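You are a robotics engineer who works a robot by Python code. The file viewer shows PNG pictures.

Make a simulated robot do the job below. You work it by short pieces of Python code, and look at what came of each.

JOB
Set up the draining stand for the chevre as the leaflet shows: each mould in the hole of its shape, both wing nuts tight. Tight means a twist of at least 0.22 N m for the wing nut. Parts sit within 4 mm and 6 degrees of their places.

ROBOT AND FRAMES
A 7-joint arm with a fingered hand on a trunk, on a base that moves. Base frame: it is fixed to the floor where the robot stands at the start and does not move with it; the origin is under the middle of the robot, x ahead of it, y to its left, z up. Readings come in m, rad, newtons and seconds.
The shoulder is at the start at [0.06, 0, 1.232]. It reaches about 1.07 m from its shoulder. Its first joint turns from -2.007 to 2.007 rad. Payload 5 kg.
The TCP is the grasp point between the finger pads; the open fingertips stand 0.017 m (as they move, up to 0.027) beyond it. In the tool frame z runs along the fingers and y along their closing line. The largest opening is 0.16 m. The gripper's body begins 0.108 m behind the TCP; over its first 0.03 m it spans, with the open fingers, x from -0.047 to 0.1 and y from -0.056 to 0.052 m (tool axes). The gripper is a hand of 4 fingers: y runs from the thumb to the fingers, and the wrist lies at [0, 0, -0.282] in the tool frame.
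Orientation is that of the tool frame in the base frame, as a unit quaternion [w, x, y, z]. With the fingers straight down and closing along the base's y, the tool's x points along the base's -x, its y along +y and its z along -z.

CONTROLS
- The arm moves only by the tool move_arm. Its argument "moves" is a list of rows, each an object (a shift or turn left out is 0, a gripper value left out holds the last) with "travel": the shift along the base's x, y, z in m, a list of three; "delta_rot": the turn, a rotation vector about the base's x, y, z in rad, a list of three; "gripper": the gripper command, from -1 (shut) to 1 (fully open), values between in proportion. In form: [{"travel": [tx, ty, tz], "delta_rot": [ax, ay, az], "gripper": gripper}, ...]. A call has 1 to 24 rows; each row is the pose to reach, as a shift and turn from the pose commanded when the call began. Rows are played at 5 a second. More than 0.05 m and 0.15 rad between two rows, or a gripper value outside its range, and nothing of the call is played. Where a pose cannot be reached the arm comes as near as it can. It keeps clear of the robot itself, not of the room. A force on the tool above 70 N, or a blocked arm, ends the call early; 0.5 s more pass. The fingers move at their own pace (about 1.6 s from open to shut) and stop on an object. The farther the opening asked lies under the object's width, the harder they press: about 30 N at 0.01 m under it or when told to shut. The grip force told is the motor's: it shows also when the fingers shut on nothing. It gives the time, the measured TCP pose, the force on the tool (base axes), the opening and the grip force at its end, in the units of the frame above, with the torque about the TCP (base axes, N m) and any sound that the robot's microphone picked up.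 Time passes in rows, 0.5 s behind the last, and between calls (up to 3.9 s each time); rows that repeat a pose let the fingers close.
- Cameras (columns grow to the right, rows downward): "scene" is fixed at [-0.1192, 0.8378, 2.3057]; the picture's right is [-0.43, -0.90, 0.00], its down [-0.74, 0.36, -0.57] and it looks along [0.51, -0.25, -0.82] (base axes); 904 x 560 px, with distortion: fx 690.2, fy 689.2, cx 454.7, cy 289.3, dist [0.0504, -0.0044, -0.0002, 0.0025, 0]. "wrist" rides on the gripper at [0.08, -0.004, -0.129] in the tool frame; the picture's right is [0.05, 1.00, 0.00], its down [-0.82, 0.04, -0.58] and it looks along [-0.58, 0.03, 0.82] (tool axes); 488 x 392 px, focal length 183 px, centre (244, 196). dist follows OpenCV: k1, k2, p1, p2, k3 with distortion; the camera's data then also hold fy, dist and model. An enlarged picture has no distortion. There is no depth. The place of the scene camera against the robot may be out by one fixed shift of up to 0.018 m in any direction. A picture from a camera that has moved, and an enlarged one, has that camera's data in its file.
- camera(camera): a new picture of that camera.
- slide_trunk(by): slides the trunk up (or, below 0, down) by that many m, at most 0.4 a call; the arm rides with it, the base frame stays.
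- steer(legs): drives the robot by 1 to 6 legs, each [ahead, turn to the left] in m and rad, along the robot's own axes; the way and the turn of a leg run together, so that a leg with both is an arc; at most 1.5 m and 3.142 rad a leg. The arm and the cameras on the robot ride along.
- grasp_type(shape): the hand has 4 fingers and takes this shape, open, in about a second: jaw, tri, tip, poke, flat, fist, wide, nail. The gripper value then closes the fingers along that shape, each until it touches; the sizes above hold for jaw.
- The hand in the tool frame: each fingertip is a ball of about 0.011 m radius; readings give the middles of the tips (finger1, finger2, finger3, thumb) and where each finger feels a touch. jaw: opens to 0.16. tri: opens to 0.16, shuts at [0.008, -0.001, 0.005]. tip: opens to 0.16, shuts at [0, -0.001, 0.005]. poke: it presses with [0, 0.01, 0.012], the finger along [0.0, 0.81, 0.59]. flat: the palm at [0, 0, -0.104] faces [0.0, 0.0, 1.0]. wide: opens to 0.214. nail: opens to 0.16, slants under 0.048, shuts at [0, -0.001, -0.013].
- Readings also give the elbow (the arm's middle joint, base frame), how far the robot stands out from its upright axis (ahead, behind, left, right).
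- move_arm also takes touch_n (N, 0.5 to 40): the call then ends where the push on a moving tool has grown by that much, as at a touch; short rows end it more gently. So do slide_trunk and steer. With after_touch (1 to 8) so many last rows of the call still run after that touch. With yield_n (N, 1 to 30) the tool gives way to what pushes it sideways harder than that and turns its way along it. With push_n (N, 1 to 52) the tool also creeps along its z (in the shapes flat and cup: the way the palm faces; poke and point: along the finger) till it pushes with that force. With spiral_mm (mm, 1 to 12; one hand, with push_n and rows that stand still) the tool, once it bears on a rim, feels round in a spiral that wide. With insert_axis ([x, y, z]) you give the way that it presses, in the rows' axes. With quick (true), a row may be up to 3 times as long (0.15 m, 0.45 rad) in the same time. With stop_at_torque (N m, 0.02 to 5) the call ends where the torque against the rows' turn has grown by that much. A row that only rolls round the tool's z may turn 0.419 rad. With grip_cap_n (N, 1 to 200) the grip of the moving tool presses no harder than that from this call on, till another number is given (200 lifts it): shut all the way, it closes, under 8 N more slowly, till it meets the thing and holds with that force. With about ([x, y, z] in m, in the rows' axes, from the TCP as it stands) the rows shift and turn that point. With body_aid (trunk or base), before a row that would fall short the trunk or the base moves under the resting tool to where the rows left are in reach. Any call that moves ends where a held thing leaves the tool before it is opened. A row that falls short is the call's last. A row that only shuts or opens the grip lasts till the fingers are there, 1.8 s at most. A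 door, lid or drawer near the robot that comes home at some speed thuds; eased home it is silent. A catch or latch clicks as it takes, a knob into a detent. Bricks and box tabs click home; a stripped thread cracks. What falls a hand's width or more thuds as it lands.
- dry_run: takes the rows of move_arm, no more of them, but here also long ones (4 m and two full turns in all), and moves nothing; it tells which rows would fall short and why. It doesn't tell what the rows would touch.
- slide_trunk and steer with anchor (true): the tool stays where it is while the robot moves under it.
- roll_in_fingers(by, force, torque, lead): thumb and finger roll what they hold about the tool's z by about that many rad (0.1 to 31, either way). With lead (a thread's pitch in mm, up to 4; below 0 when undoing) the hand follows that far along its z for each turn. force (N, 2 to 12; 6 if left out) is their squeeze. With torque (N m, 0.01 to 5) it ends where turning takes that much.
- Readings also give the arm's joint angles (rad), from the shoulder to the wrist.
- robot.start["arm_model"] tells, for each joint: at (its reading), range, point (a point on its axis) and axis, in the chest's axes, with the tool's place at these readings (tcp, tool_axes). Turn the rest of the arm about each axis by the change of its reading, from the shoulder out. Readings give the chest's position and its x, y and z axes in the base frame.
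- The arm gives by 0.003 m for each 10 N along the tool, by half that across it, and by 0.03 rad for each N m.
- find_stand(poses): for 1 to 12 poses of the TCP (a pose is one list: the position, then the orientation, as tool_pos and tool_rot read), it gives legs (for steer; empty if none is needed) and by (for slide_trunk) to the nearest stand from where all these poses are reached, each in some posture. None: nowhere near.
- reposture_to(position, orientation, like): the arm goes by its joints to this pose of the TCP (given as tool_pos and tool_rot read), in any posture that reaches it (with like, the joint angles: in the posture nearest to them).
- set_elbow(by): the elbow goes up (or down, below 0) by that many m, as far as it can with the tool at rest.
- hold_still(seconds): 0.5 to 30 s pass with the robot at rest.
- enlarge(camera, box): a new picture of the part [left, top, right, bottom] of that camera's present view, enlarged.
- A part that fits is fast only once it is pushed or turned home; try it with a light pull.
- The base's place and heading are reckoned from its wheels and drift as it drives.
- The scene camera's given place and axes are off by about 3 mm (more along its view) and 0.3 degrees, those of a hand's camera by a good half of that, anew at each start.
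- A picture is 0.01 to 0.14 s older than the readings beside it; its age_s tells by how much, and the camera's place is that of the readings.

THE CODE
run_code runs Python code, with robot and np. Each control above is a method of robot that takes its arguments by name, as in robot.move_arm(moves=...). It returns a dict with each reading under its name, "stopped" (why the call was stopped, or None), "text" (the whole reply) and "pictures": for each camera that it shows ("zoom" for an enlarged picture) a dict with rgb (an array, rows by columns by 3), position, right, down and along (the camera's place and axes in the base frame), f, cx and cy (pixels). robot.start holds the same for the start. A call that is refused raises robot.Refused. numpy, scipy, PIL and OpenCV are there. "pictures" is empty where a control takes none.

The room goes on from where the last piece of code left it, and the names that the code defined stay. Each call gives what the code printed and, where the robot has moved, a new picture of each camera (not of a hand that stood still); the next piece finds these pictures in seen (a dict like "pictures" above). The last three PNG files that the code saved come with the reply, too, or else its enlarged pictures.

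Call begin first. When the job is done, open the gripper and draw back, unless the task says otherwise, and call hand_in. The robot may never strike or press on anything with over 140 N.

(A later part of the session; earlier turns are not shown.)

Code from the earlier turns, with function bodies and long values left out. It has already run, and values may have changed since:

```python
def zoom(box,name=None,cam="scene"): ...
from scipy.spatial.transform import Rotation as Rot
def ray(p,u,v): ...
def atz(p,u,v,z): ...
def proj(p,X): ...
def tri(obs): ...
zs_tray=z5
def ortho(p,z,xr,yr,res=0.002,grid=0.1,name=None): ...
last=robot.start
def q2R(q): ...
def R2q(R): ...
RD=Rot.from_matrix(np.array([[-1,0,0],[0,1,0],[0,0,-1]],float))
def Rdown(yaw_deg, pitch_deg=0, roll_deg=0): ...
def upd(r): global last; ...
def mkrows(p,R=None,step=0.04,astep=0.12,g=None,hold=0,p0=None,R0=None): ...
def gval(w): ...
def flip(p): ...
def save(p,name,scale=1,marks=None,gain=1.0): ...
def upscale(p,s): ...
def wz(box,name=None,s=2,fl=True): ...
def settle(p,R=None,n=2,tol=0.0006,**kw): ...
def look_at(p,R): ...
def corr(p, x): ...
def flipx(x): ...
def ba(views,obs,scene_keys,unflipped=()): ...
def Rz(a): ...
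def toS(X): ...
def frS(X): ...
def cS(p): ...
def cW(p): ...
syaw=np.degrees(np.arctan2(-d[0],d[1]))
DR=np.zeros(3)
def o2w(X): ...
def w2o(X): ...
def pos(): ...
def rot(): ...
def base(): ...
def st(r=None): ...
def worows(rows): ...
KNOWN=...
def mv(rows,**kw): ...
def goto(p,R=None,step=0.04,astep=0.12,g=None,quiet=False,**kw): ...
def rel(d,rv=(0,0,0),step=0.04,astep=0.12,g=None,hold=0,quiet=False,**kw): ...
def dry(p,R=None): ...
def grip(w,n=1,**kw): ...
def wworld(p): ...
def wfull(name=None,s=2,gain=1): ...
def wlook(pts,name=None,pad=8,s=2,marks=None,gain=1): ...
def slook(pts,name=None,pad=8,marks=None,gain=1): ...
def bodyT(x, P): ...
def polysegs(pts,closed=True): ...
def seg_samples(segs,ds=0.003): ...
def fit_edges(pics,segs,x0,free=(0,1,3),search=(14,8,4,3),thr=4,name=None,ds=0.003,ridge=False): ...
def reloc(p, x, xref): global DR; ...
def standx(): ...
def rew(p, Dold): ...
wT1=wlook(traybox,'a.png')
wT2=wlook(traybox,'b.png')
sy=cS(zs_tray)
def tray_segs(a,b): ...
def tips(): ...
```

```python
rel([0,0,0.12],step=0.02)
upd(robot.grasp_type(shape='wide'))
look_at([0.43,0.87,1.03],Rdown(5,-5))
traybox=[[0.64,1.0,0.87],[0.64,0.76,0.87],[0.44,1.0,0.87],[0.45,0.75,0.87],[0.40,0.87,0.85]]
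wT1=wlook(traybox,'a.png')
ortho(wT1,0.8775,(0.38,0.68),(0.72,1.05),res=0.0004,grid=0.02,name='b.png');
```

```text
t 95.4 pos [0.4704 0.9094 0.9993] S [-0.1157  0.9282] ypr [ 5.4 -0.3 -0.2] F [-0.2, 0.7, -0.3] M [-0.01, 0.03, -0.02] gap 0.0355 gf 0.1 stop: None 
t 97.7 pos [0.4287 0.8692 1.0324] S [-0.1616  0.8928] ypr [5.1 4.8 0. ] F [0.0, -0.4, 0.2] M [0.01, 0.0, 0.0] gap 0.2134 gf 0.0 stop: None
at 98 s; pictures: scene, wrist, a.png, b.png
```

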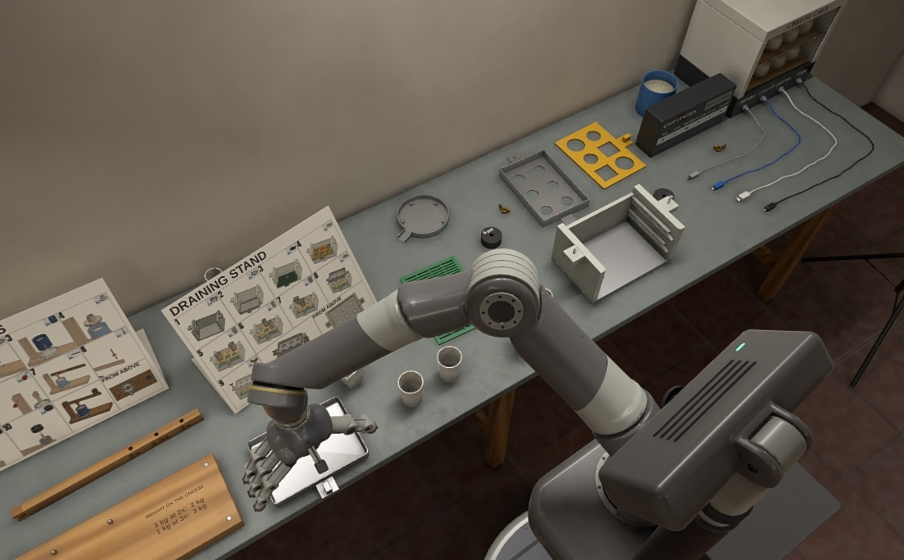

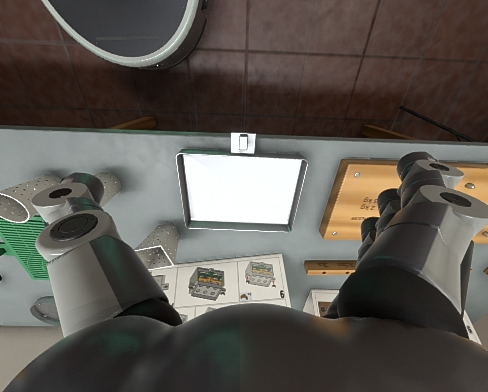

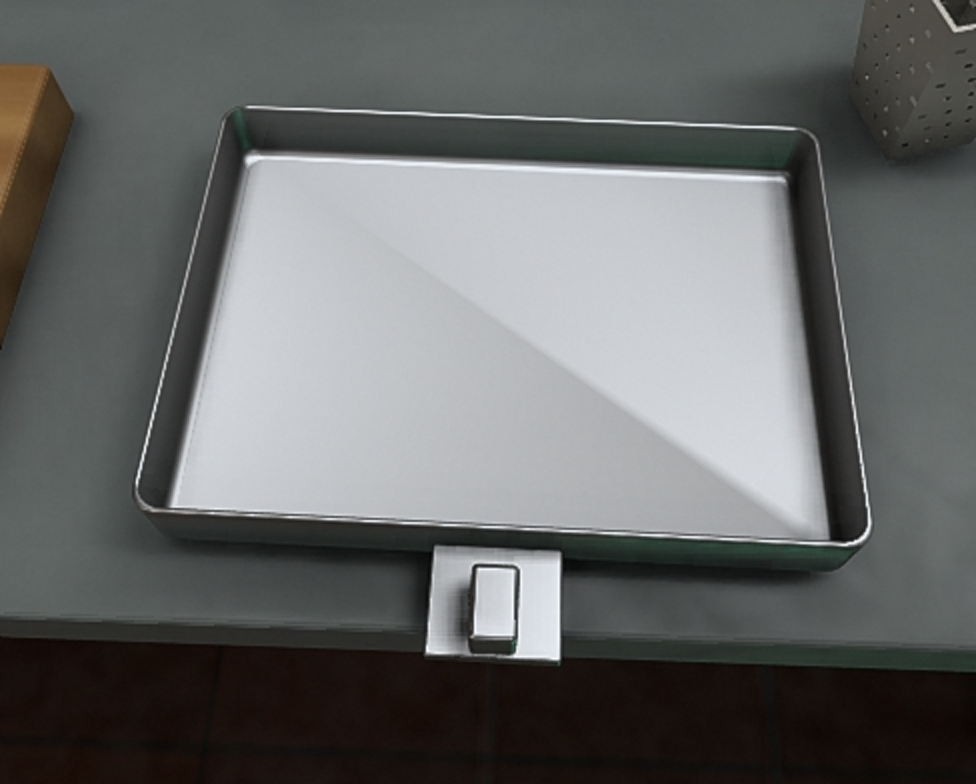

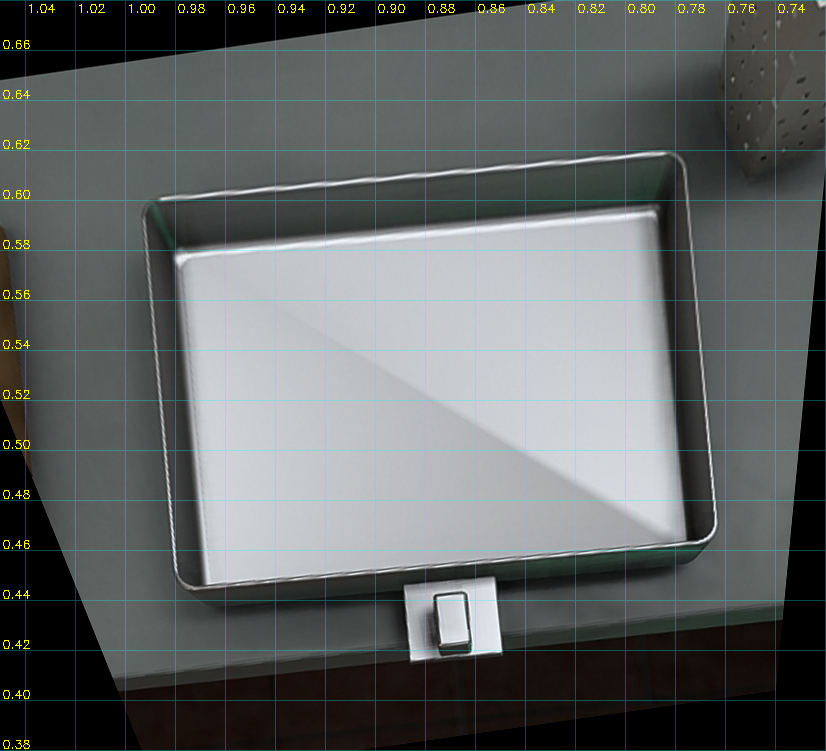

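```python
TS=tray_segs(0.078,0.109)
xt=fit_edges([wT1],TS,[0.532,0.878,0.8775,5.3,0,0],search=(10,6,4,3),ridge=True,thr=10)
h=bodyT(xt,np.array([-0.0995,0,0.002]));print(h,atz(wT1,494,601,0.8795))
goto([h[0],h[1]+0.001,0.96],Rdown(xt[3]),quiet=True)
upd(robot.grasp_type(shape='tip'));grip(0.036)
goto([h[0],h[1]+0.001,0.915],Rdown(xt[3]),quiet=True);settle([h[0],h[1]+0.001,0.915],Rdown(xt[3]))
w=wlook([h+[0,0.05,0],h-[0,0.05,0],h+[0.05,0,0],h-[0.03,0,0.02]],'a.png',gain=1.3,marks=[h])
```

```text
fit [0.5317 0.8783 0.8775 5.1453 0.     0.    ] n 219 of 222 inl 158 med 0.4
[0.4326 0.8694 0.8795] [0.4321 0.8692 0.8795]
   >> mean force: [0.12, 0.0, -0.03]
t 102.5 pos [0.4315 0.8711 0.9572] S [-0.1586  0.8943] ypr [ 4.9 -0.   0.1] F [0.2, 0.0, -0.3] M [0.03, 0.03, 0.03] gap 0.0351 gf 0.1 stop: None 
t 104.6 pos [0.4329 0.87   0.9156] S [-0.1573  0.8932] ypr [ 4.8  0.  -0.1] F [0.5, 0.3, 0.2] M [0.03, -0.01, -0.04] gap 0.0348 gf 0.2 stop: None
at 105 s; pictures: scene, wrist, a.png
```

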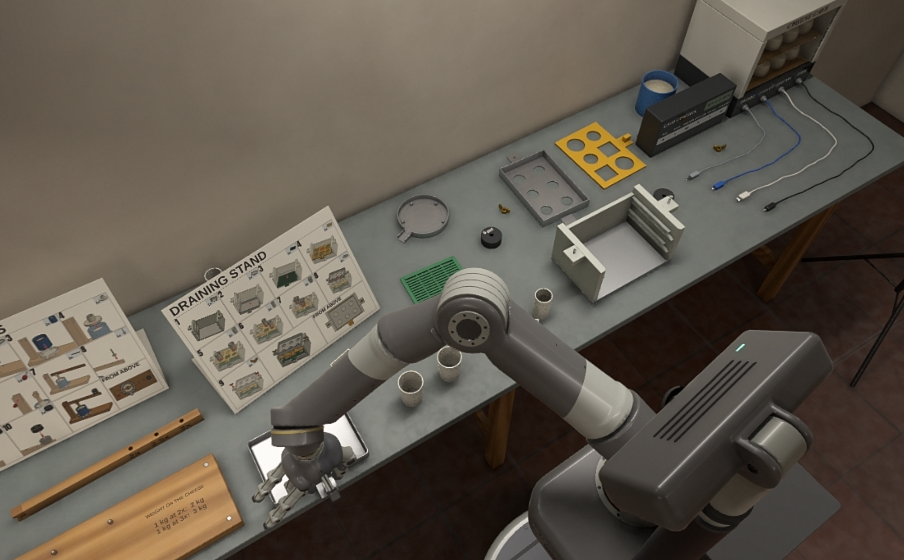

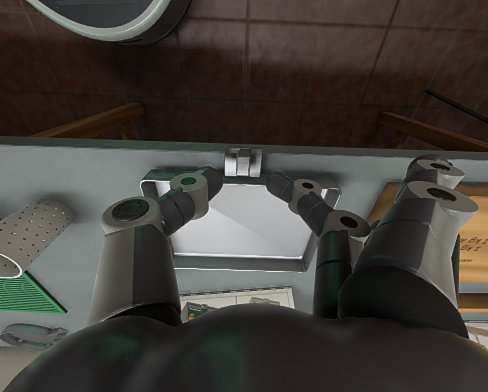

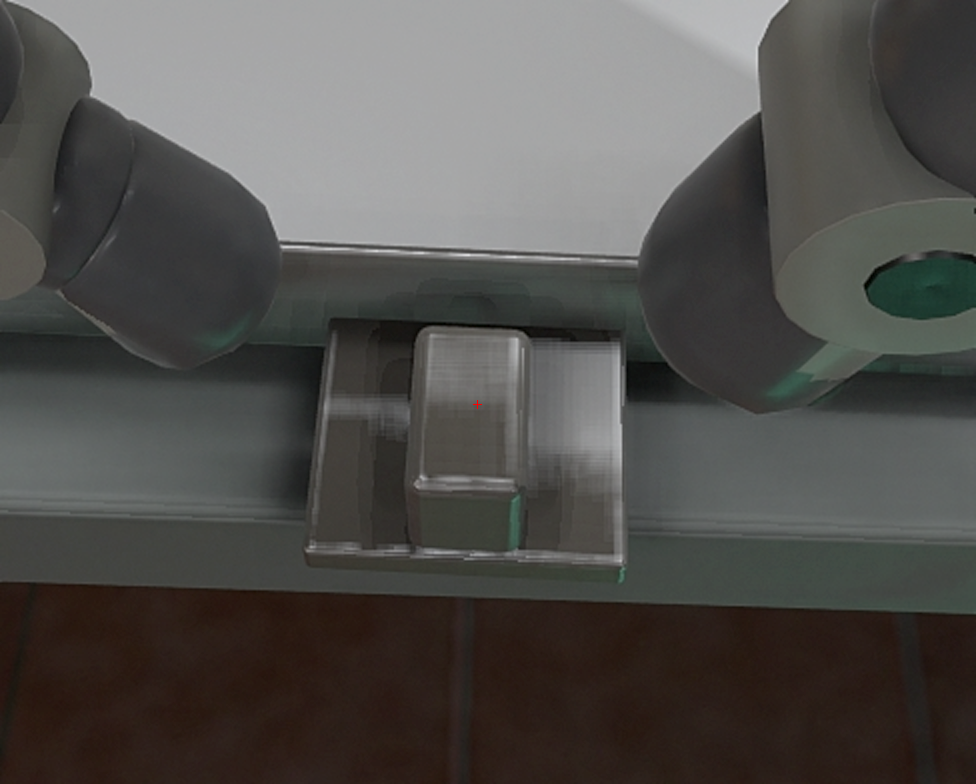

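```python
goto([h[0]+0.0005,h[1]+0.002,0.8795],Rdown(xt[3]),step=0.005,touch_n=4)
grip(0.02);r=grip(0.0,n=2)
print(r['text'])
trayB=lambda x: bodyT(x,np.array([[0.079,0.11,0],[0.079,-0.11,0],[-0.079,0.11,0],[-0.079,-0.11,0]]))
w=wlook(trayB(xt),'a.png')
xt2=fit_edges([w],TS,xt,search=(10,6,4,3),ridge=True,thr=10)
rel([0,0,0.015],step=0.003,hold=3)
w=wlook(trayB(xt),'b.png')
xt3=fit_edges([w],TS,xt2+[0,0,0.012,0,0,0],free=range(6),search=(25,15,10,6,4,3),ridge=True,thr=10,name='b.png')
```

```text
t 106.6 pos [0.4351 0.8749 0.8803] S [-0.1546  0.8978] ypr [ 4.9  0.  -0.1] F [1.1, 0.2, 0.0] M [-0.01, -0.03, -0.01] gap 0.0348 gf 0.1 stop: None 
   >> mean force: [-0.04, -0.2, -0.08]
t 107.7 pos [0.4352 0.8744 0.8801] S [-0.1545  0.8973] ypr [ 4.9  0.  -0.1] F [0.4, -0.2, 0.1] M [-0.01, 0.01, -0.01] gap 0.0206 gf 0.1 stop: None 
   >> mean force: [0.2, -0.06, 0.54] | touch: [-, [0.0042, 0.0169, 0.02], [-0.0309, 0.1074, 0.0016], [-0.001, -0.0209, 0.0153]]
t 109.0 pos [0.4349 0.8725 0.8798] S [-0.155   0.8954] ypr [ 5.4 -0.   0.2] F [-0.9, -0.8, 1.8] M [0.2, -0.03, -0.07] gap 0.0147 gf 30.0 stop: None {'touch': [None, [0.0042, 0.0169, 0.02], [-0.0309, 0.1074, 0.0016], [-0.001, -0.0209, 0.0153]]}
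t: 109.0
tool_pos: [0.4149, 0.8744, 0.8798]
tool_rot: [0.0, -0.051, 0.999, 0.002]
force: [-0.9, -0.8, 1.8]
mean force: [0.2, -0.06, 0.54]
moment: [0.2, -0.03, -0.07]
finger_gap: 0.0147
grasp_force: 30.0
shape: tip
fingertips: [[0.0303, 0.1087, -0.0014], [0.0006, 0.0184, 0.008], [-0.0297, 0.1117, -0.0041], [0.0005, -0.0203, 0.0037]]
touch: [-, [0.0042, 0.0169, 0.02], [-0.0309, 0.1074, 0.0016], [-0.001, -0.0209, 0.0153]]
joint angles: [-0.442, 0.958, 0.539, 1.616, -0.887, 0.874, -0.447]
elbow: [0.3581, 0.5839, 1.4266]
joints allow a turn about the tool's z of: [5.061, -2.618]
trunk travel left (down, up): [-0.841, 0.149]
robot x, y, heading: [0.0346, 0.3666, 0.173]
stands out: [0.526, 0.302, 0.562, 0.345]
chest position: [0.0351, 0.366, 1.2303]
chest axes: [[0.9855, 0.1696, 0.0001], [-0.1696, 0.9855, -0.0001], [-0.0001, 0.0001, 1.0]]
fit [0.5293 0.871  0.8775 4.9053 0.     0.    ] n 83 of 222 inl 58 med 0.55
   >> mean force: [-0.17, -0.26, -1.71] | touch: [-, [-0.0003, 0.0057, 0.0035], [-0.0299, 0.1057, 0.008], [-0.0005, -0.0082, 0.0038]]
t 111.1 pos [0.4357 0.8743 0.8935] S [-0.154   0.8971] ypr [ 5.4 -0.   0.1] F [-0.4, -0.7, -1.5] M [0.32, -0.02, 0.04] gap 0.0136 gf 30.2 stop: None {'touch': [None, [-0.0003, 0.0057, 0.0035], [-0.0299, 0.1057, 0.008], [-0.0005, -0.0082, 0.0038]]}
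fit [ 0.524   0.8565  0.8953  2.4424  5.3699 -3.0135] n 76 of 222 inl 72 med 0.06
at 111 s; pictures: scene, wrist, a.png, b.png
```

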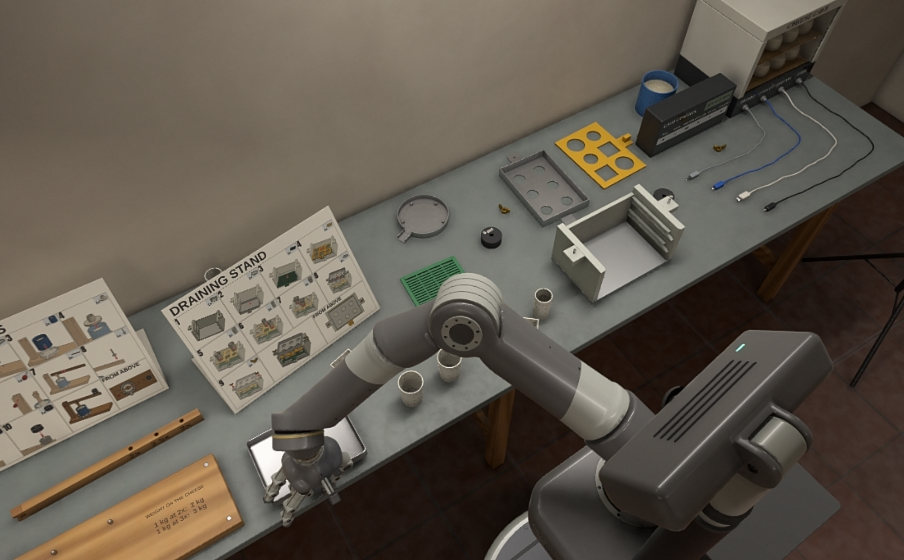

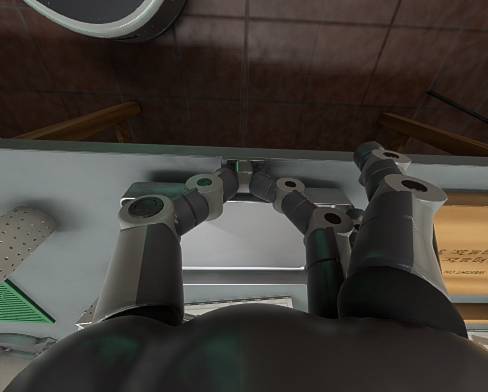

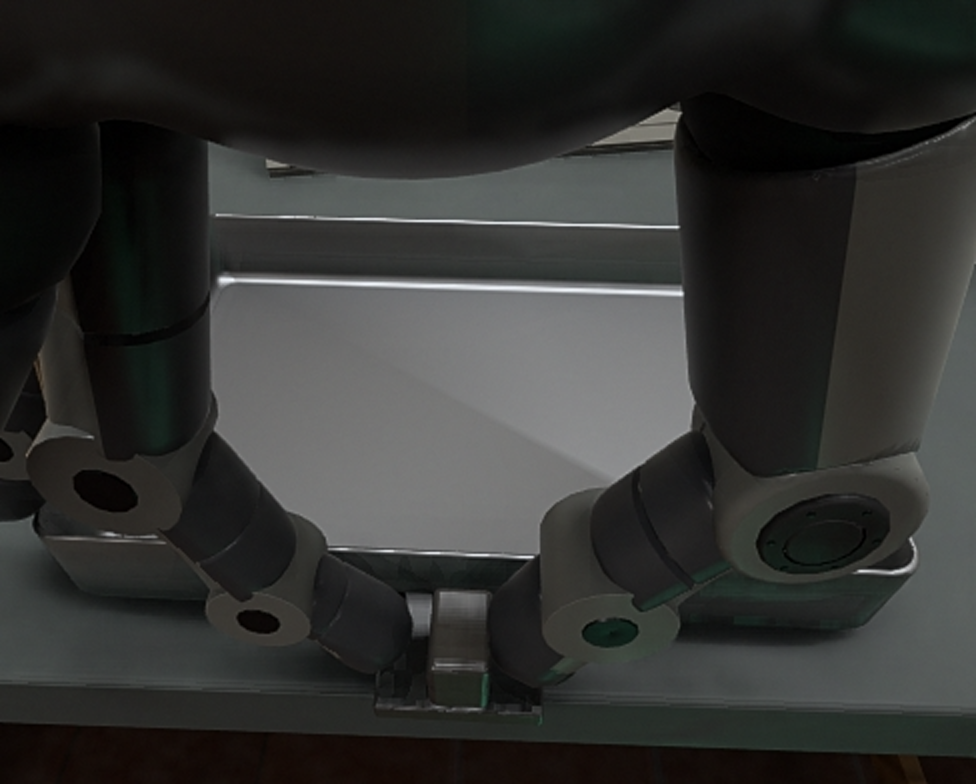

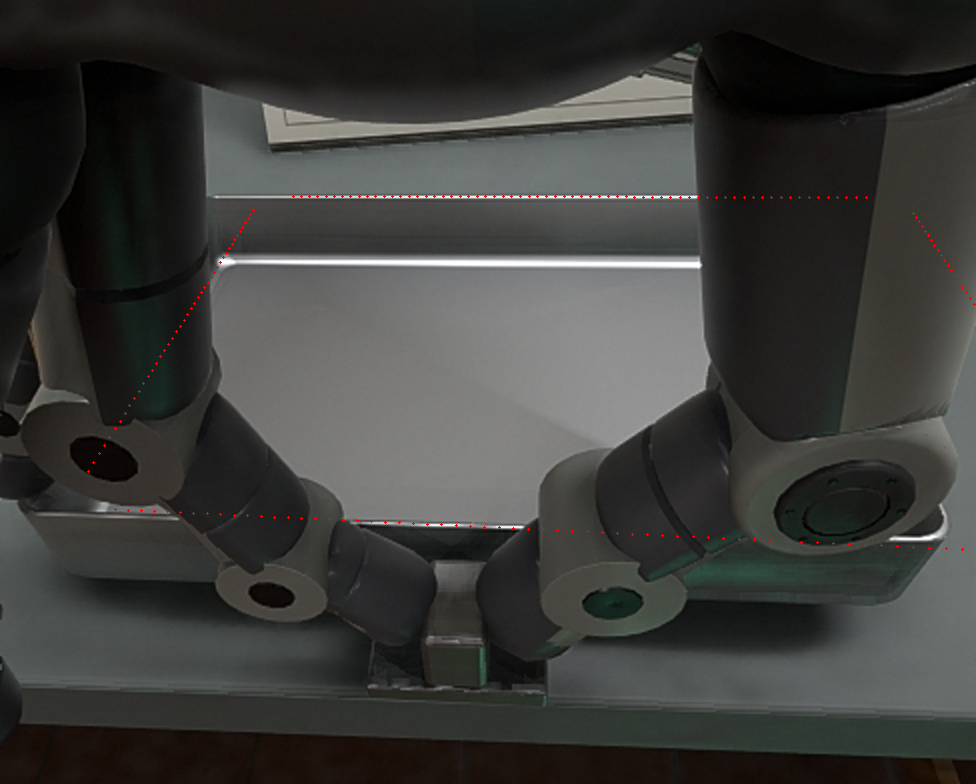

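```python
rel([0,0,-0.0125],step=0.003,touch_n=6)
grip(0.036)
rel([0,0,0.06],step=0.02)
upd(robot.grasp_type(shape='wide'))
look_at([0.43,0.87,1.03],Rdown(5,-5))
wT1=wlook(traybox)
xt=fit_edges([wT1],TS,xt,search=(30,20,10,6,4,3),ridge=True,thr=10,name='a.png')
upd(robot.grasp_type(shape='tip'))
for w in(0.02,0.008,0.004,0.0,0.036):
    r=mv([{'gripper':gval(w)}]*2);print(w,r['finger_gap'],r['grasp_force'],r['fingertips'])
```

```text
>> touch: [-, [0.0007, 0.0061, 0.0039], [-0.0304, 0.1056, 0.0073], [-0.0006, -0.0077, 0.0029]]
t 112.4 pos [0.4351 0.8726 0.8844] S [-0.1548  0.8955] ypr [ 5.3 -0.3  0.8] F [0.7, 0.2, 1.7] M [0.7, -0.2, 0.02] gap 0.0135 gf 29.7 stop: None {'touch': [None, [0.0007, 0.0061, 0.0039], [-0.0304, 0.1056, 0.0073], [-0.0006, -0.0077, 0.0029]]}
   >> mean force: [-0.4, -0.36, 0.08]
t 114.7 pos [0.4353 0.8742 0.8854] S [-0.1544  0.8971] ypr [ 5.3 -0.4  1.1] F [-0.4, -0.4, -0.1] M [0.02, -0.01, 0.0] gap 0.0355 gf 0.1 stop: None 
t 115.8 pos [0.4338 0.8741 0.9425] S [-0.1559  0.8972] ypr [5.2 0.1 0.3] F [-0.6, 0.2, -0.6] M [-0.01, 0.01, -0.01] gap 0.0357 gf 0.0 stop: None 
t 118.4 pos [0.4327 0.8712 1.0294] S [-0.1574  0.8944] ypr [ 5.4  4.7 -0.2] F [0.0, 0.1, 0.1] M [0.0, 0.02, 0.02] gap 0.2037 gf 0.0 stop: None 
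fit [0.53   0.8823 0.8775 4.5461 0.     0.    ] n 213 of 222 inl 162 med 0.68
   >> mean force: [-0.04, -0.02, -0.15]
0.02 0.02 0.0 [[0.03, 0.1243, -0.0144], [-0.0003, 0.0185, 0.006], [-0.0292, 0.1246, -0.0136], [-0.0003, -0.0228, 0.0047]]
   >> mean force: [0.26, 0.05, -0.01]
0.008 0.0067 0.1 [[0.0297, 0.1225, -0.0143], [0.0009, 0.0124, 0.0069], [-0.0296, 0.1257, -0.0154], [0.0002, -0.0156, 0.0042]]
   >> mean force: [-0.05, 0.21, 0.22]
0.004 0.0045 0.1 [[0.0303, 0.1224, -0.0128], [-0.0001, 0.013, 0.0072], [-0.0294, 0.123, -0.0124], [-0.0004, -0.0144, 0.0049]]
   >> mean force: [-0.12, 0.01, 0.29]
0.0 0.0001 30.1 [[0.0296, 0.1125, -0.0035], [0.0, 0.007, 0.0057], [-0.03, 0.1123, -0.0042], [-0.0001, -0.0099, 0.0027]]
   >> mean force: [0.29, -0.1, 0.11]
0.036 0.037 0.1 [[0.0297, 0.1247, -0.014], [-0.0002, 0.0278, 0.0059], [-0.0302, 0.1233, -0.0129], [-0.0002, -0.0312, 0.0041]]
at 128 s; pictures: scene, wrist, a.png
```

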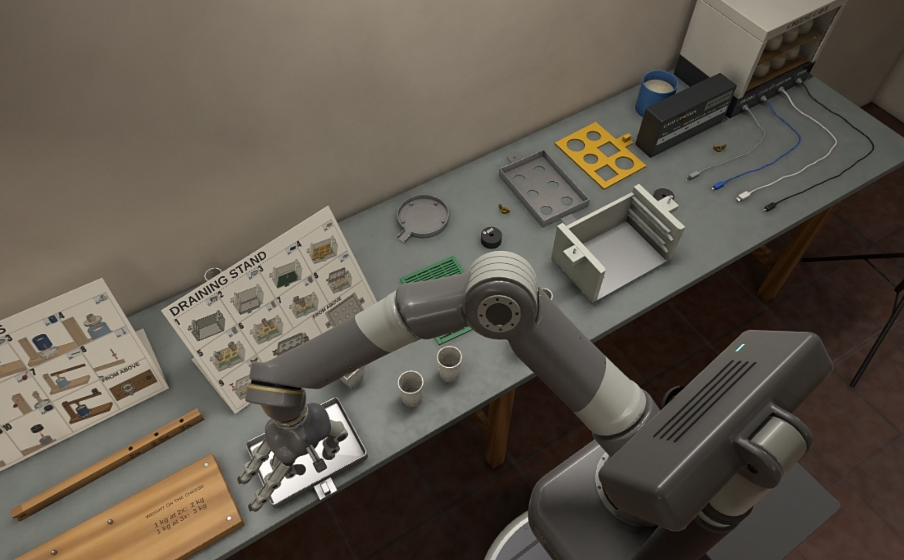

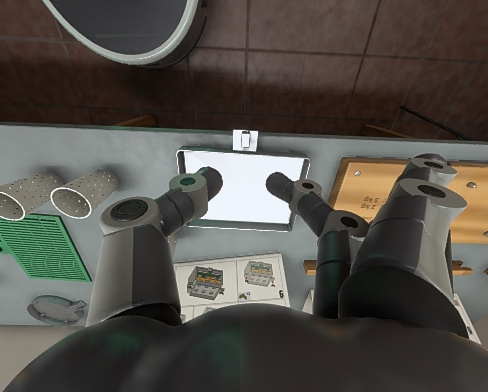

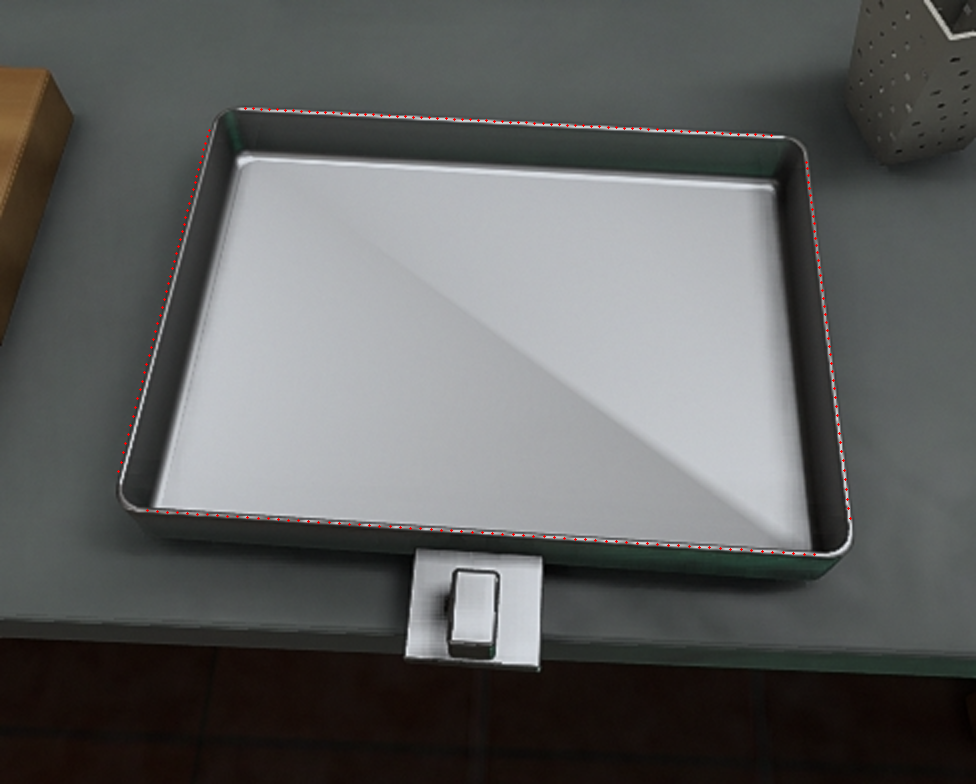

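```python
h=bodyT(xt,np.array([-0.0995,0,0.002]));print(h,atz(wT1,475,606,0.8795))
def tcp_for(ball,R,off=(0,-0.001,0.005)): return np.array(ball,float)-R.apply(off)
Rg=Rdown(xt[3],30);pg=tcp_for([h[0]+0.001,h[1],0.8742],Rg)
goto(pg+[0,0,0.03],Rg,quiet=True);settle(pg+[0,0,0.03],Rg)
goto(pg,Rg,step=0.005,touch_n=4);settle(pg,Rg)
print(tips())
w=wlook([h+[0,0.05,0],h-[0,0.05,0],h+[0.05,0,0],h-[0.03,0,0.02]],'a.png',gain=1.3,marks=[h])
```

```text
[0.4308 0.8744 0.8795] [0.4307 0.8735 0.8795]
t 130.9 pos [0.4305 0.8749 0.9101] S [-0.1591  0.8982] ypr [  4.6 -29.9   0.1] F [0.1, 0.7, -0.1] M [0.02, -0.03, -0.03] gap 0.0368 gf 0.2 stop: None 
t 132.8 pos [0.4274 0.8756 0.8777] S [-0.1622  0.8993] ypr [  4.7 -30.5  -0.4] F [1.3, -0.3, -0.2] M [0.04, -0.01, 0.01] gap 0.0368 gf 0.1 stop: None 
t 133.8 pos [0.4289 0.8758 0.8781] S [-0.1607  0.8993] ypr [  4.4 -29.7   0. ] F [0.5, 0.3, -0.3] M [-0.02, -0.02, -0.01] gap 0.0368 gf 0.0 stop: None 
[[0.3866 0.9976 0.8756]
 [0.4294 0.9053 0.8729]
 [0.4391 0.999  0.9036]
 [0.4334 0.8448 0.8746]]
at 134 s; pictures: scene, wrist, a.png
```

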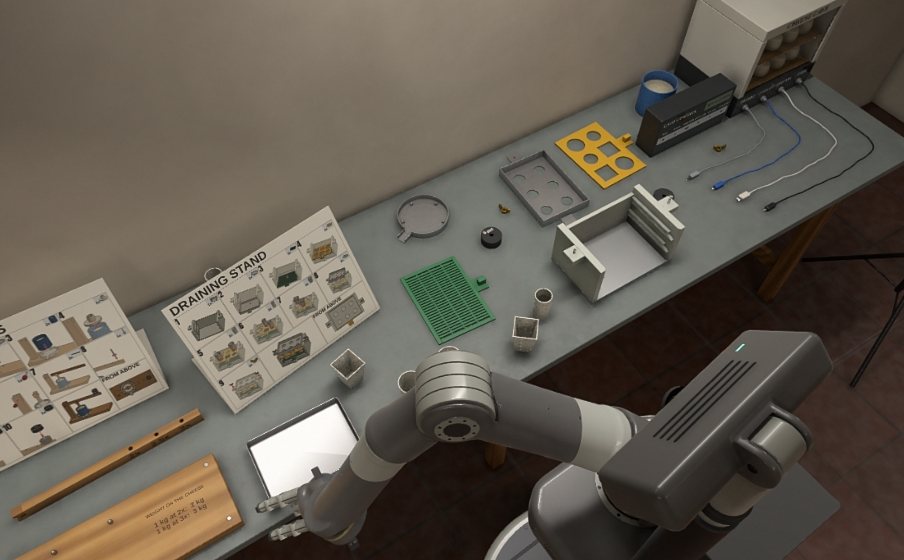

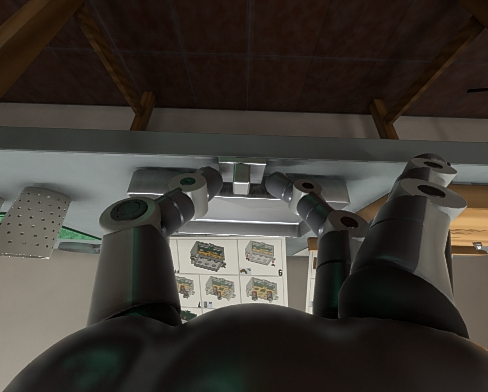

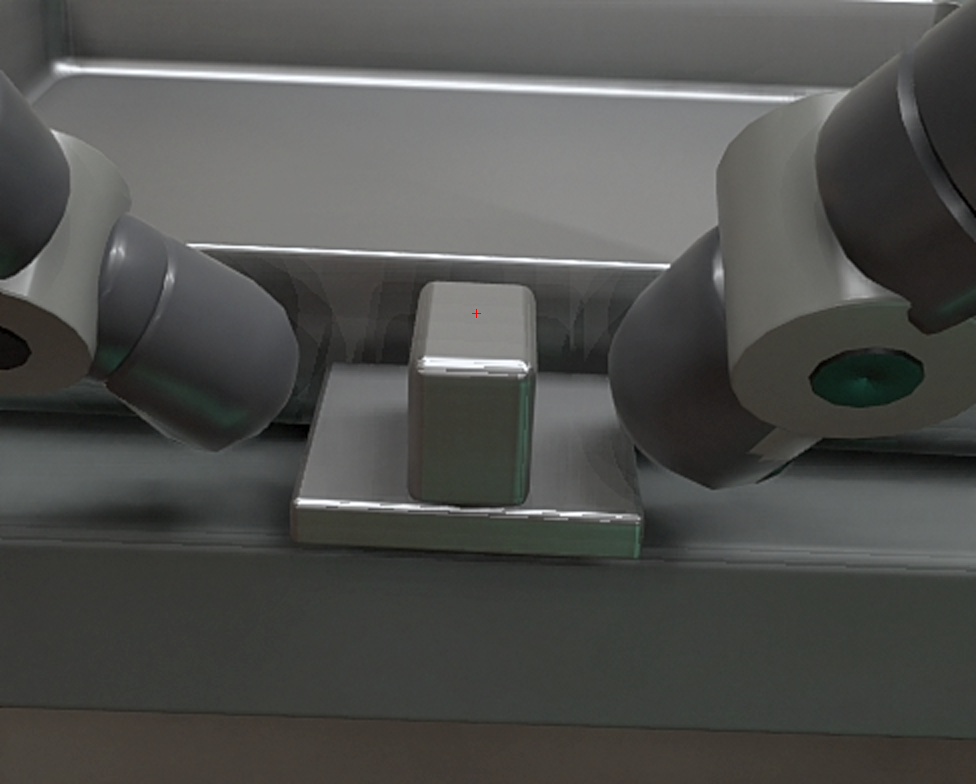

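```python
rel([0,-0.0005,0.001])
grip(0.02);r=grip(0.0,n=3);print(r['fingertips'])
s0=slook(trayB(xt),pad=15);x0=fit_edges([s0],TS,xt,search=(6,4,3),ridge=True,thr=10)
rel([0,0,0.02],step=0.003,hold=3)
w=wlook(trayB(xt),'b.png');s1=slook(trayB(xt),'a.png',pad=15)
upd(robot.hold_still(seconds=2));print(last['text'])
```

```text
t 134.3 pos [0.4288 0.8757 0.8798] S [-0.1608  0.8992] ypr [  4.5 -29.7   0.1] F [0.0, -0.3, 0.1] M [0.0, 0.0, 0.02] gap 0.0368 gf 0.1 stop: None 
   >> mean force: [0.06, -0.12, -0.07] | touch: [-, [0.0056, 0.0153, 0.0172], -, [0.0018, -0.0131, 0.0056]]
t 135.6 pos [0.4288 0.8759 0.8796] S [-0.1608  0.8994] ypr [  4.5 -29.7   0.1] F [-0.1, 0.4, 0.1] M [0.08, 0.0, -0.01] gap 0.0226 gf 7.1 stop: None {'touch': [None, [0.0056, 0.0153, 0.0172], None, [0.0018, -0.0131, 0.0056]]}
   >> mean force: [-0.35, 0.1, 0.34] | touch: [-, [0.0046, 0.0152, 0.0167], -, [0.0054, -0.0219, 0.0143]]
t 136.9 pos [0.429  0.8753 0.8798] S [-0.1606  0.8988] ypr [  4.5 -30.1   0.2] F [-0.7, -0.7, 0.1] M [0.04, 0.02, 0.06] gap 0.0209 gf 30.1 stop: None {'touch': [None, [0.0046, 0.0152, 0.0167], None, [0.0054, -0.0219, 0.0143]]}
[[0.0302, 0.101, 0.0012], [-0.0001, 0.0166, 0.005], [-0.0302, 0.1078, -0.0012], [-0.0004, -0.0216, 0.003]]
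fit [0.5325 0.8803 0.8775 5.0815 0.     0.    ] n 159 of 222 inl 108 med 0.25
   >> mean force: [0.09, -0.46, -2.14] | touch: [-, [0.0052, 0.0152, 0.0168], -, [0.0047, -0.0219, 0.0138]]
t 139.0 pos [0.4296 0.8766 0.9   ] S [-0.1599  0.9   ] ypr [  4.3 -29.9   0.3] F [-0.4, 0.4, -1.5] M [0.06, 0.07, -0.02] gap 0.0209 gf 30.1 stop: None {'touch': [None, [0.0052, 0.0152, 0.0168], None, [0.0047, -0.0219, 0.0138]]}
t: 141.0
tool_pos: [0.4095, 0.8784, 0.9]
tool_rot: [0.259, -0.042, 0.965, 0.013]
force: [-0.1, 0.6, -2.3]
mean force: [0.28, -0.06, -2.19]
moment: [0.04, 0.06, -0.02]
finger_gap: 0.0209
grasp_force: 30.1
shape: tip
fingertips: [[0.0303, 0.0947, 0.0044], [-0.0001, 0.0166, 0.005], [-0.0298, 0.1079, -0.0024], [-0.0004, -0.0216, 0.003]]
touch: [-, [0.0053, 0.0152, 0.0166], -, [0.0051, -0.0217, 0.0142]]
joint angles: [-0.922, 0.803, 0.164, 1.871, -1.45, 0.71, 0.476]
elbow: [0.2285, 0.6518, 1.4743]
trunk travel left (down, up): [-0.84, 0.15]
robot x, y, heading: [0.0346, 0.3666, 0.173]
stands out: [0.507, 0.302, 0.562, 0.345]
chest position: [0.0353, 0.3663, 1.2303]
chest axes: [[0.9855, 0.1696, -0.0002], [-0.1696, 0.9855, -0.0003], [0.0001, 0.0004, 1.0]]
at 141 s; pictures: scene, wrist, b.png, a.png
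```

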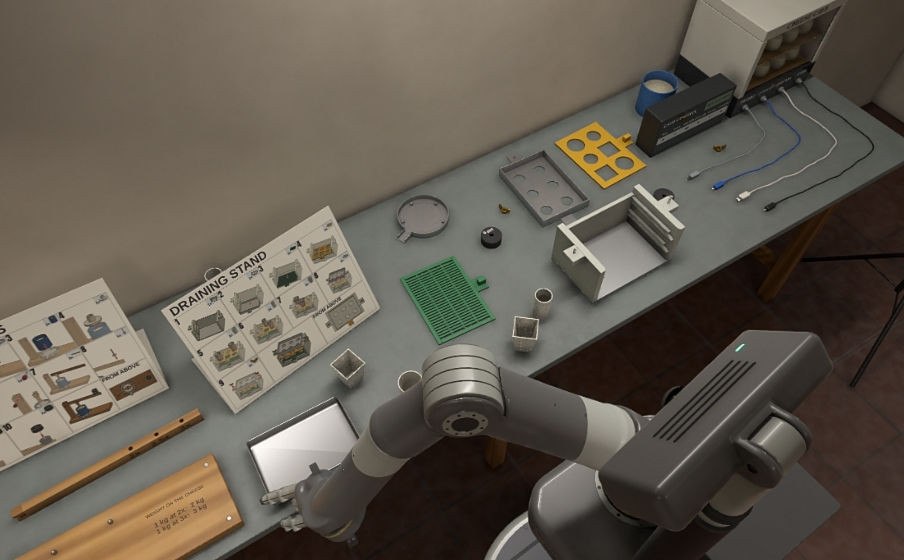

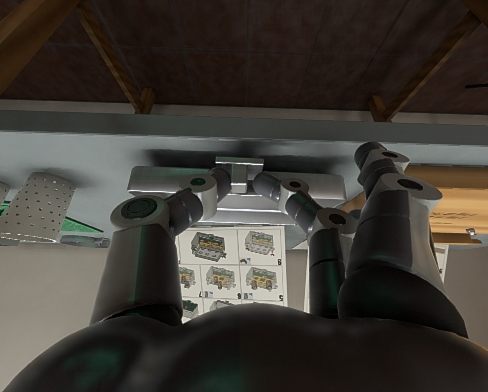

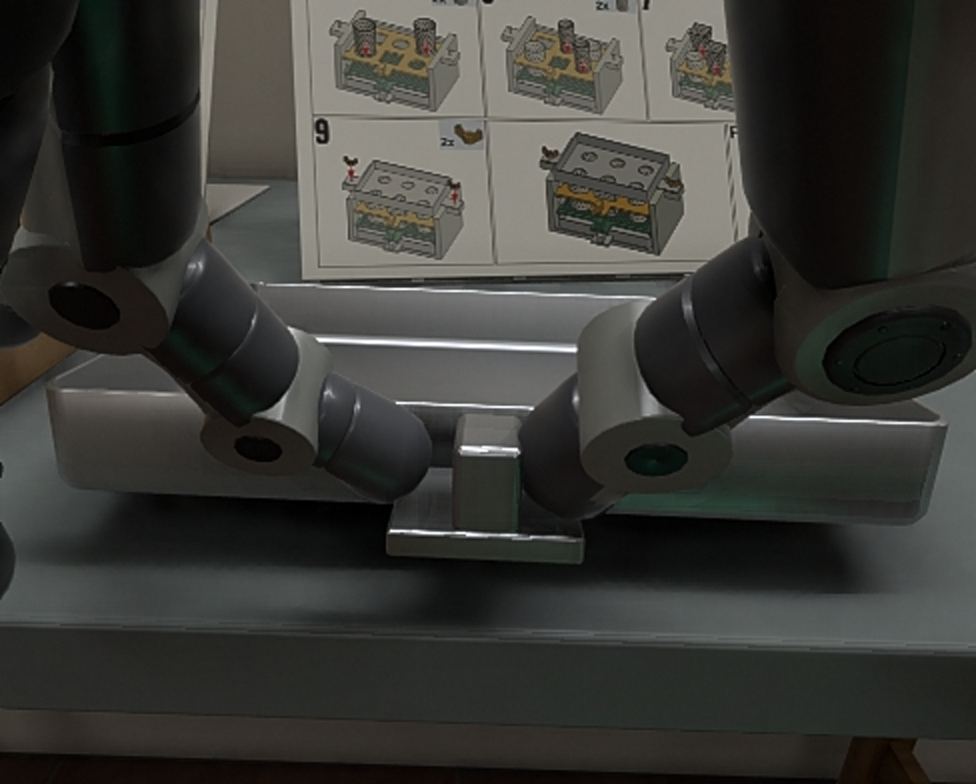

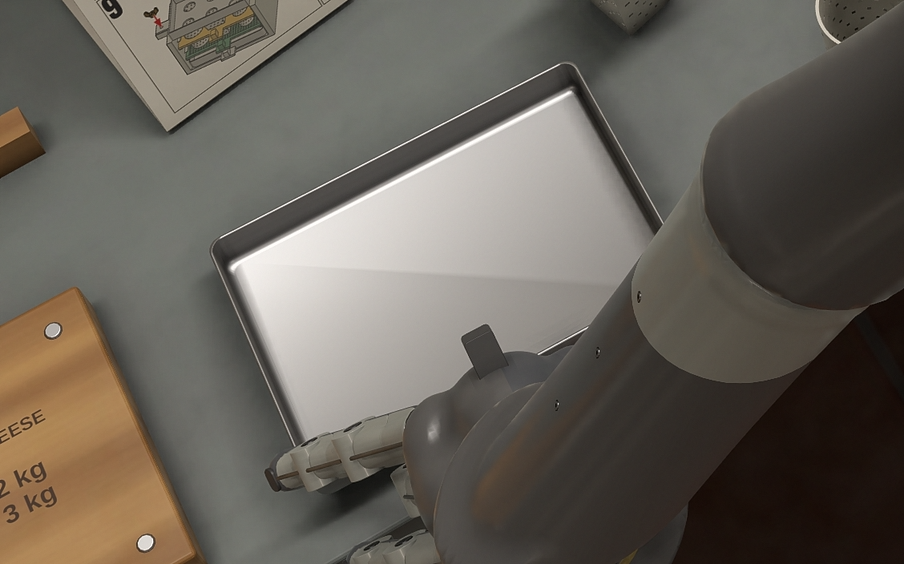

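```python
VERB=False
def st(r=None):
    r=last
    e=(rot()*RD.inv()).as_euler('ZYX',degrees=True)
    extra={k:v for k,v in r.items() if k not in KNOWN and k not in('mean force',)}
    F=np.round(Rz(DR[2]-syaw).apply(r.get('mean force',r['force'])),1);M=np.round(Rz(DR[2]-syaw).apply(r['moment']),2)
    print('t',r['t'],'pos',pos(),'S',toS(pos())[:2],'ypr',np.round(e,1),'Fs',F,'Ms',M,'gap',r['finger_gap'],'gf',r['grasp_force'],('STOP: '+r['stopped']) if r['stopped'] else '',extra or '')
rel([0,0,-0.0195],step=0.003,touch_n=5)
grip(0.04)
rel([0,0,0.08],step=0.02)
upd(robot.grasp_type(shape='wide'))
look_at([0.43,0.87,1.03],Rdown(5,-5))
wT1=wlook(traybox)
xt=fit_edges([wT1],TS,xt,search=(30,20,10,6,4,3),ridge=True,thr=10,name='a.png')
dry([0.515,0.88,1.0],Rdown(-85))
goto([0.515,0.88,1.0],Rdown(-85))
for g in(0.9,0.8,0.7,1.0):
    r=mv([{'gripper':g}]*2);print(g,r['finger_gap'],r['grasp_force'],r['fingertips'])
slook([pos()+[0,0,-0.1],pos()+[0,0,0.3]],'b.png',pad=50);
```

```text
t 142.8 pos [0.429  0.8749 0.8792] S [-0.1606  0.8984] ypr [  4.4 -30.3   0.3] Fs [ 1.1  0.6 -2. ] Ms [ 0.11 -0.06  0.1 ] gap 0.0212 gf 30.5  {'touch': [None, [0.0052, 0.0154, 0.0172], None, [0.0051, -0.0219, 0.0138]]}
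t 144.1 pos [0.429  0.875  0.8793] S [-0.1606  0.8985] ypr [  4.6 -30.2   0.1] Fs [-0.   0.1 -0.7] Ms [ 0.03 -0.02  0.03] gap 0.0403 gf 0.2  
t 145.4 pos [0.4261 0.8752 0.9614] S [-0.1635  0.8991] ypr [  4.6 -30.1   0.2] Fs [-0.6 -0.7  0.2] Ms [-0.    0.05  0.  ] gap 0.0403 gf 0.0  
t 148.6 pos [0.4316 0.8713 1.0296] S [-0.1585  0.8945] ypr [5.1 4.9 0. ] Fs [-0.2 -0.4  0.3] Ms [ 0.04  0.02 -0.02] gap 0.212 gf 0.0  
fit [0.5325 0.8803 0.8775 4.6872 0.     0.    ] n 222 of 222 inl 181 med 0.71
dry: every row is in reach
t 151.8 pos [0.5161 0.8796 0.9988] S [-0.0736  0.8936] ypr [-85.5   0.2   0. ] Fs [ 0.6 -1.2 -0.4] Ms [-0.02  0.    0.03] gap 0.212 gf 0.0  
0.9 0.2044 0.1 [[0.0302, 0.1122, -0.0075], [0.0004, 0.1122, -0.0093], [-0.03, 0.1109, -0.0078], [0.0002, -0.1137, -0.0111]]
0.8 0.1938 0.0 [[0.0301, 0.1076, -0.0037], [-0.0011, 0.1076, -0.0036], [-0.0303, 0.106, -0.0038], [0.0005, -0.109, -0.0055]]
0.7 0.1768 0.2 [[0.0299, 0.101, 0.0], [-0.0003, 0.1009, -0.0003], [-0.0305, 0.1012, -0.0001], [0.0001, -0.1029, -0.002]]
1.0 0.2128 0.1 [[0.0301, 0.117, -0.0119], [0.0001, 0.1189, -0.0117], [-0.0307, 0.1164, -0.0106], [0.0006, -0.119, -0.015]]
at 156 s; pictures: scene, wrist, a.png, b.png
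```

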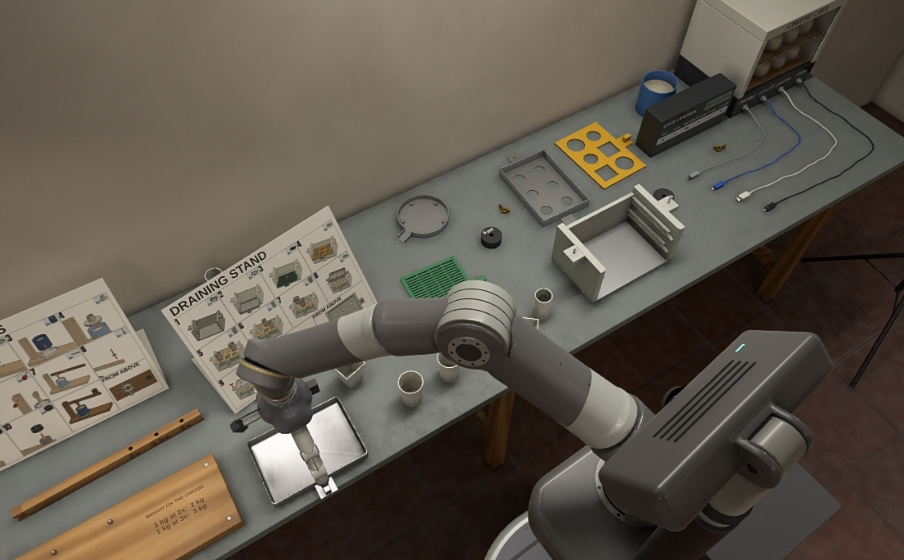

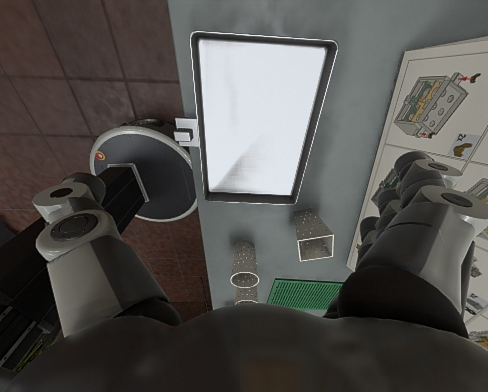

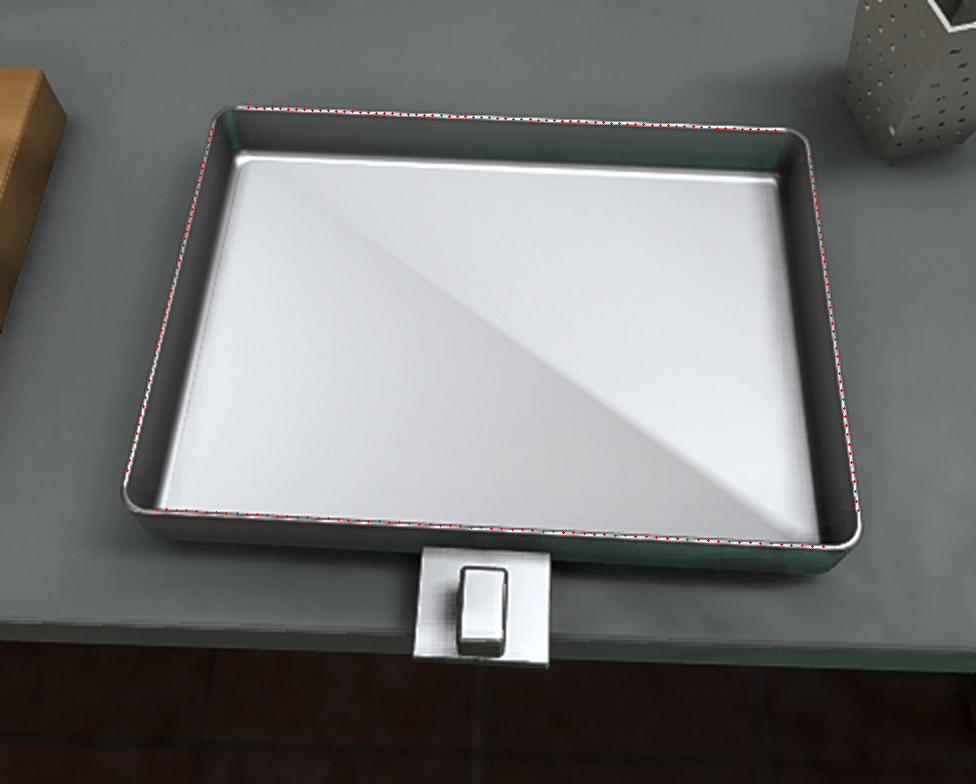

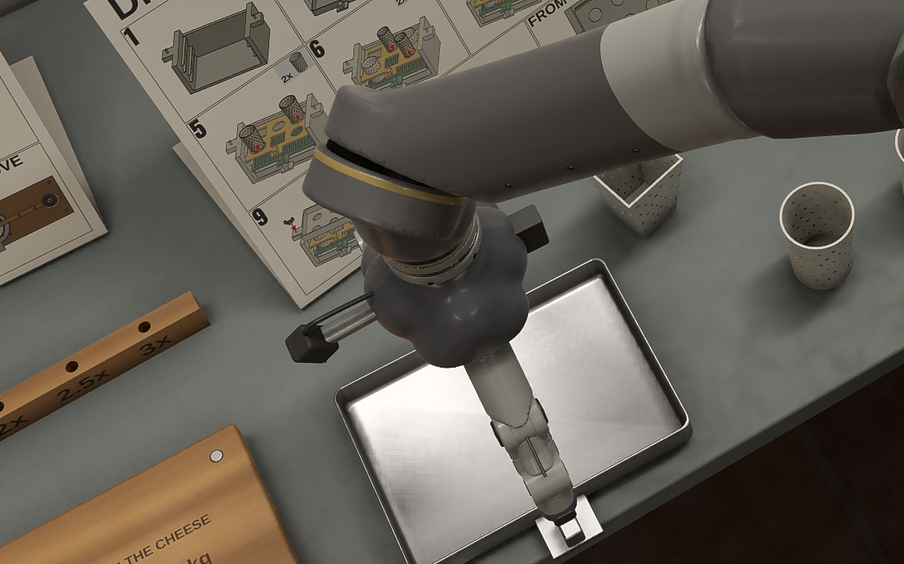

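```python
xt=fit_edges([wT1,wlook(trayB(xt))],TS,xt,search=(8,6,4,3),ridge=True,thr=10)
Rg=Rz(xt[3])*Rot.from_euler('y',0.9,degrees=True)*Rdown(-90)
pg=bodyT(xt,np.array([-0.0150,0,0]));pg[2]=0.8665
goto(pg+[0,0,0.04],Rg,quiet=True);settle(pg+[0,0,0.04],Rg)
goto(pg,Rg,step=0.005,touch_n=4);settle(pg,Rg)
def inbody(x,P): return Rot.from_euler('ZYX',x[3:6],degrees=True).inv().apply(np.array(P)-x[:3])
print(inbody(xt,tips()))
h=bodyT(xt,np.array([-0.0995,0,0.002]))
slook([h+[0,0,0.05],h+[0.1,0,0]],'a.png');
```

```text
fit [0.5316 0.88   0.8775 4.877  0.     0.    ] n 399 of 444 inl 255 med 1.16
t 158.2 pos [0.5206 0.8804 0.906 ] S [-0.069   0.8939] ypr [-84.8   0.3  -0.7] Fs [-0.5 -0.5  1. ] Ms [-0.01  0.   -0.02] gap 0.2129 gf 0.0  
t 160.3 pos [0.5139 0.8776 0.8665] S [-0.076   0.8918] ypr [-85.2  -0.4  -1.1] Fs [-0.5 -0.6 -0.5] Ms [0.01 0.04 0.03] gap 0.2129 gf 0.0  
t 161.2 pos [0.517  0.8792 0.8661] S [-0.0727  0.8931] ypr [-85.1   0.   -0.8] Fs [-0.2 -0.2  0.3] Ms [ 0.05 -0.02 -0.02] gap 0.2129 gf 0.0  
[[ 0.1025  0.0305 -0.0011]
 [ 0.1044  0.0005 -0.0014]
 [ 0.1019 -0.0303 -0.0025]
 [-0.1333  0.0002  0.006 ]]
at 161 s; pictures: scene, wrist, a.png
```

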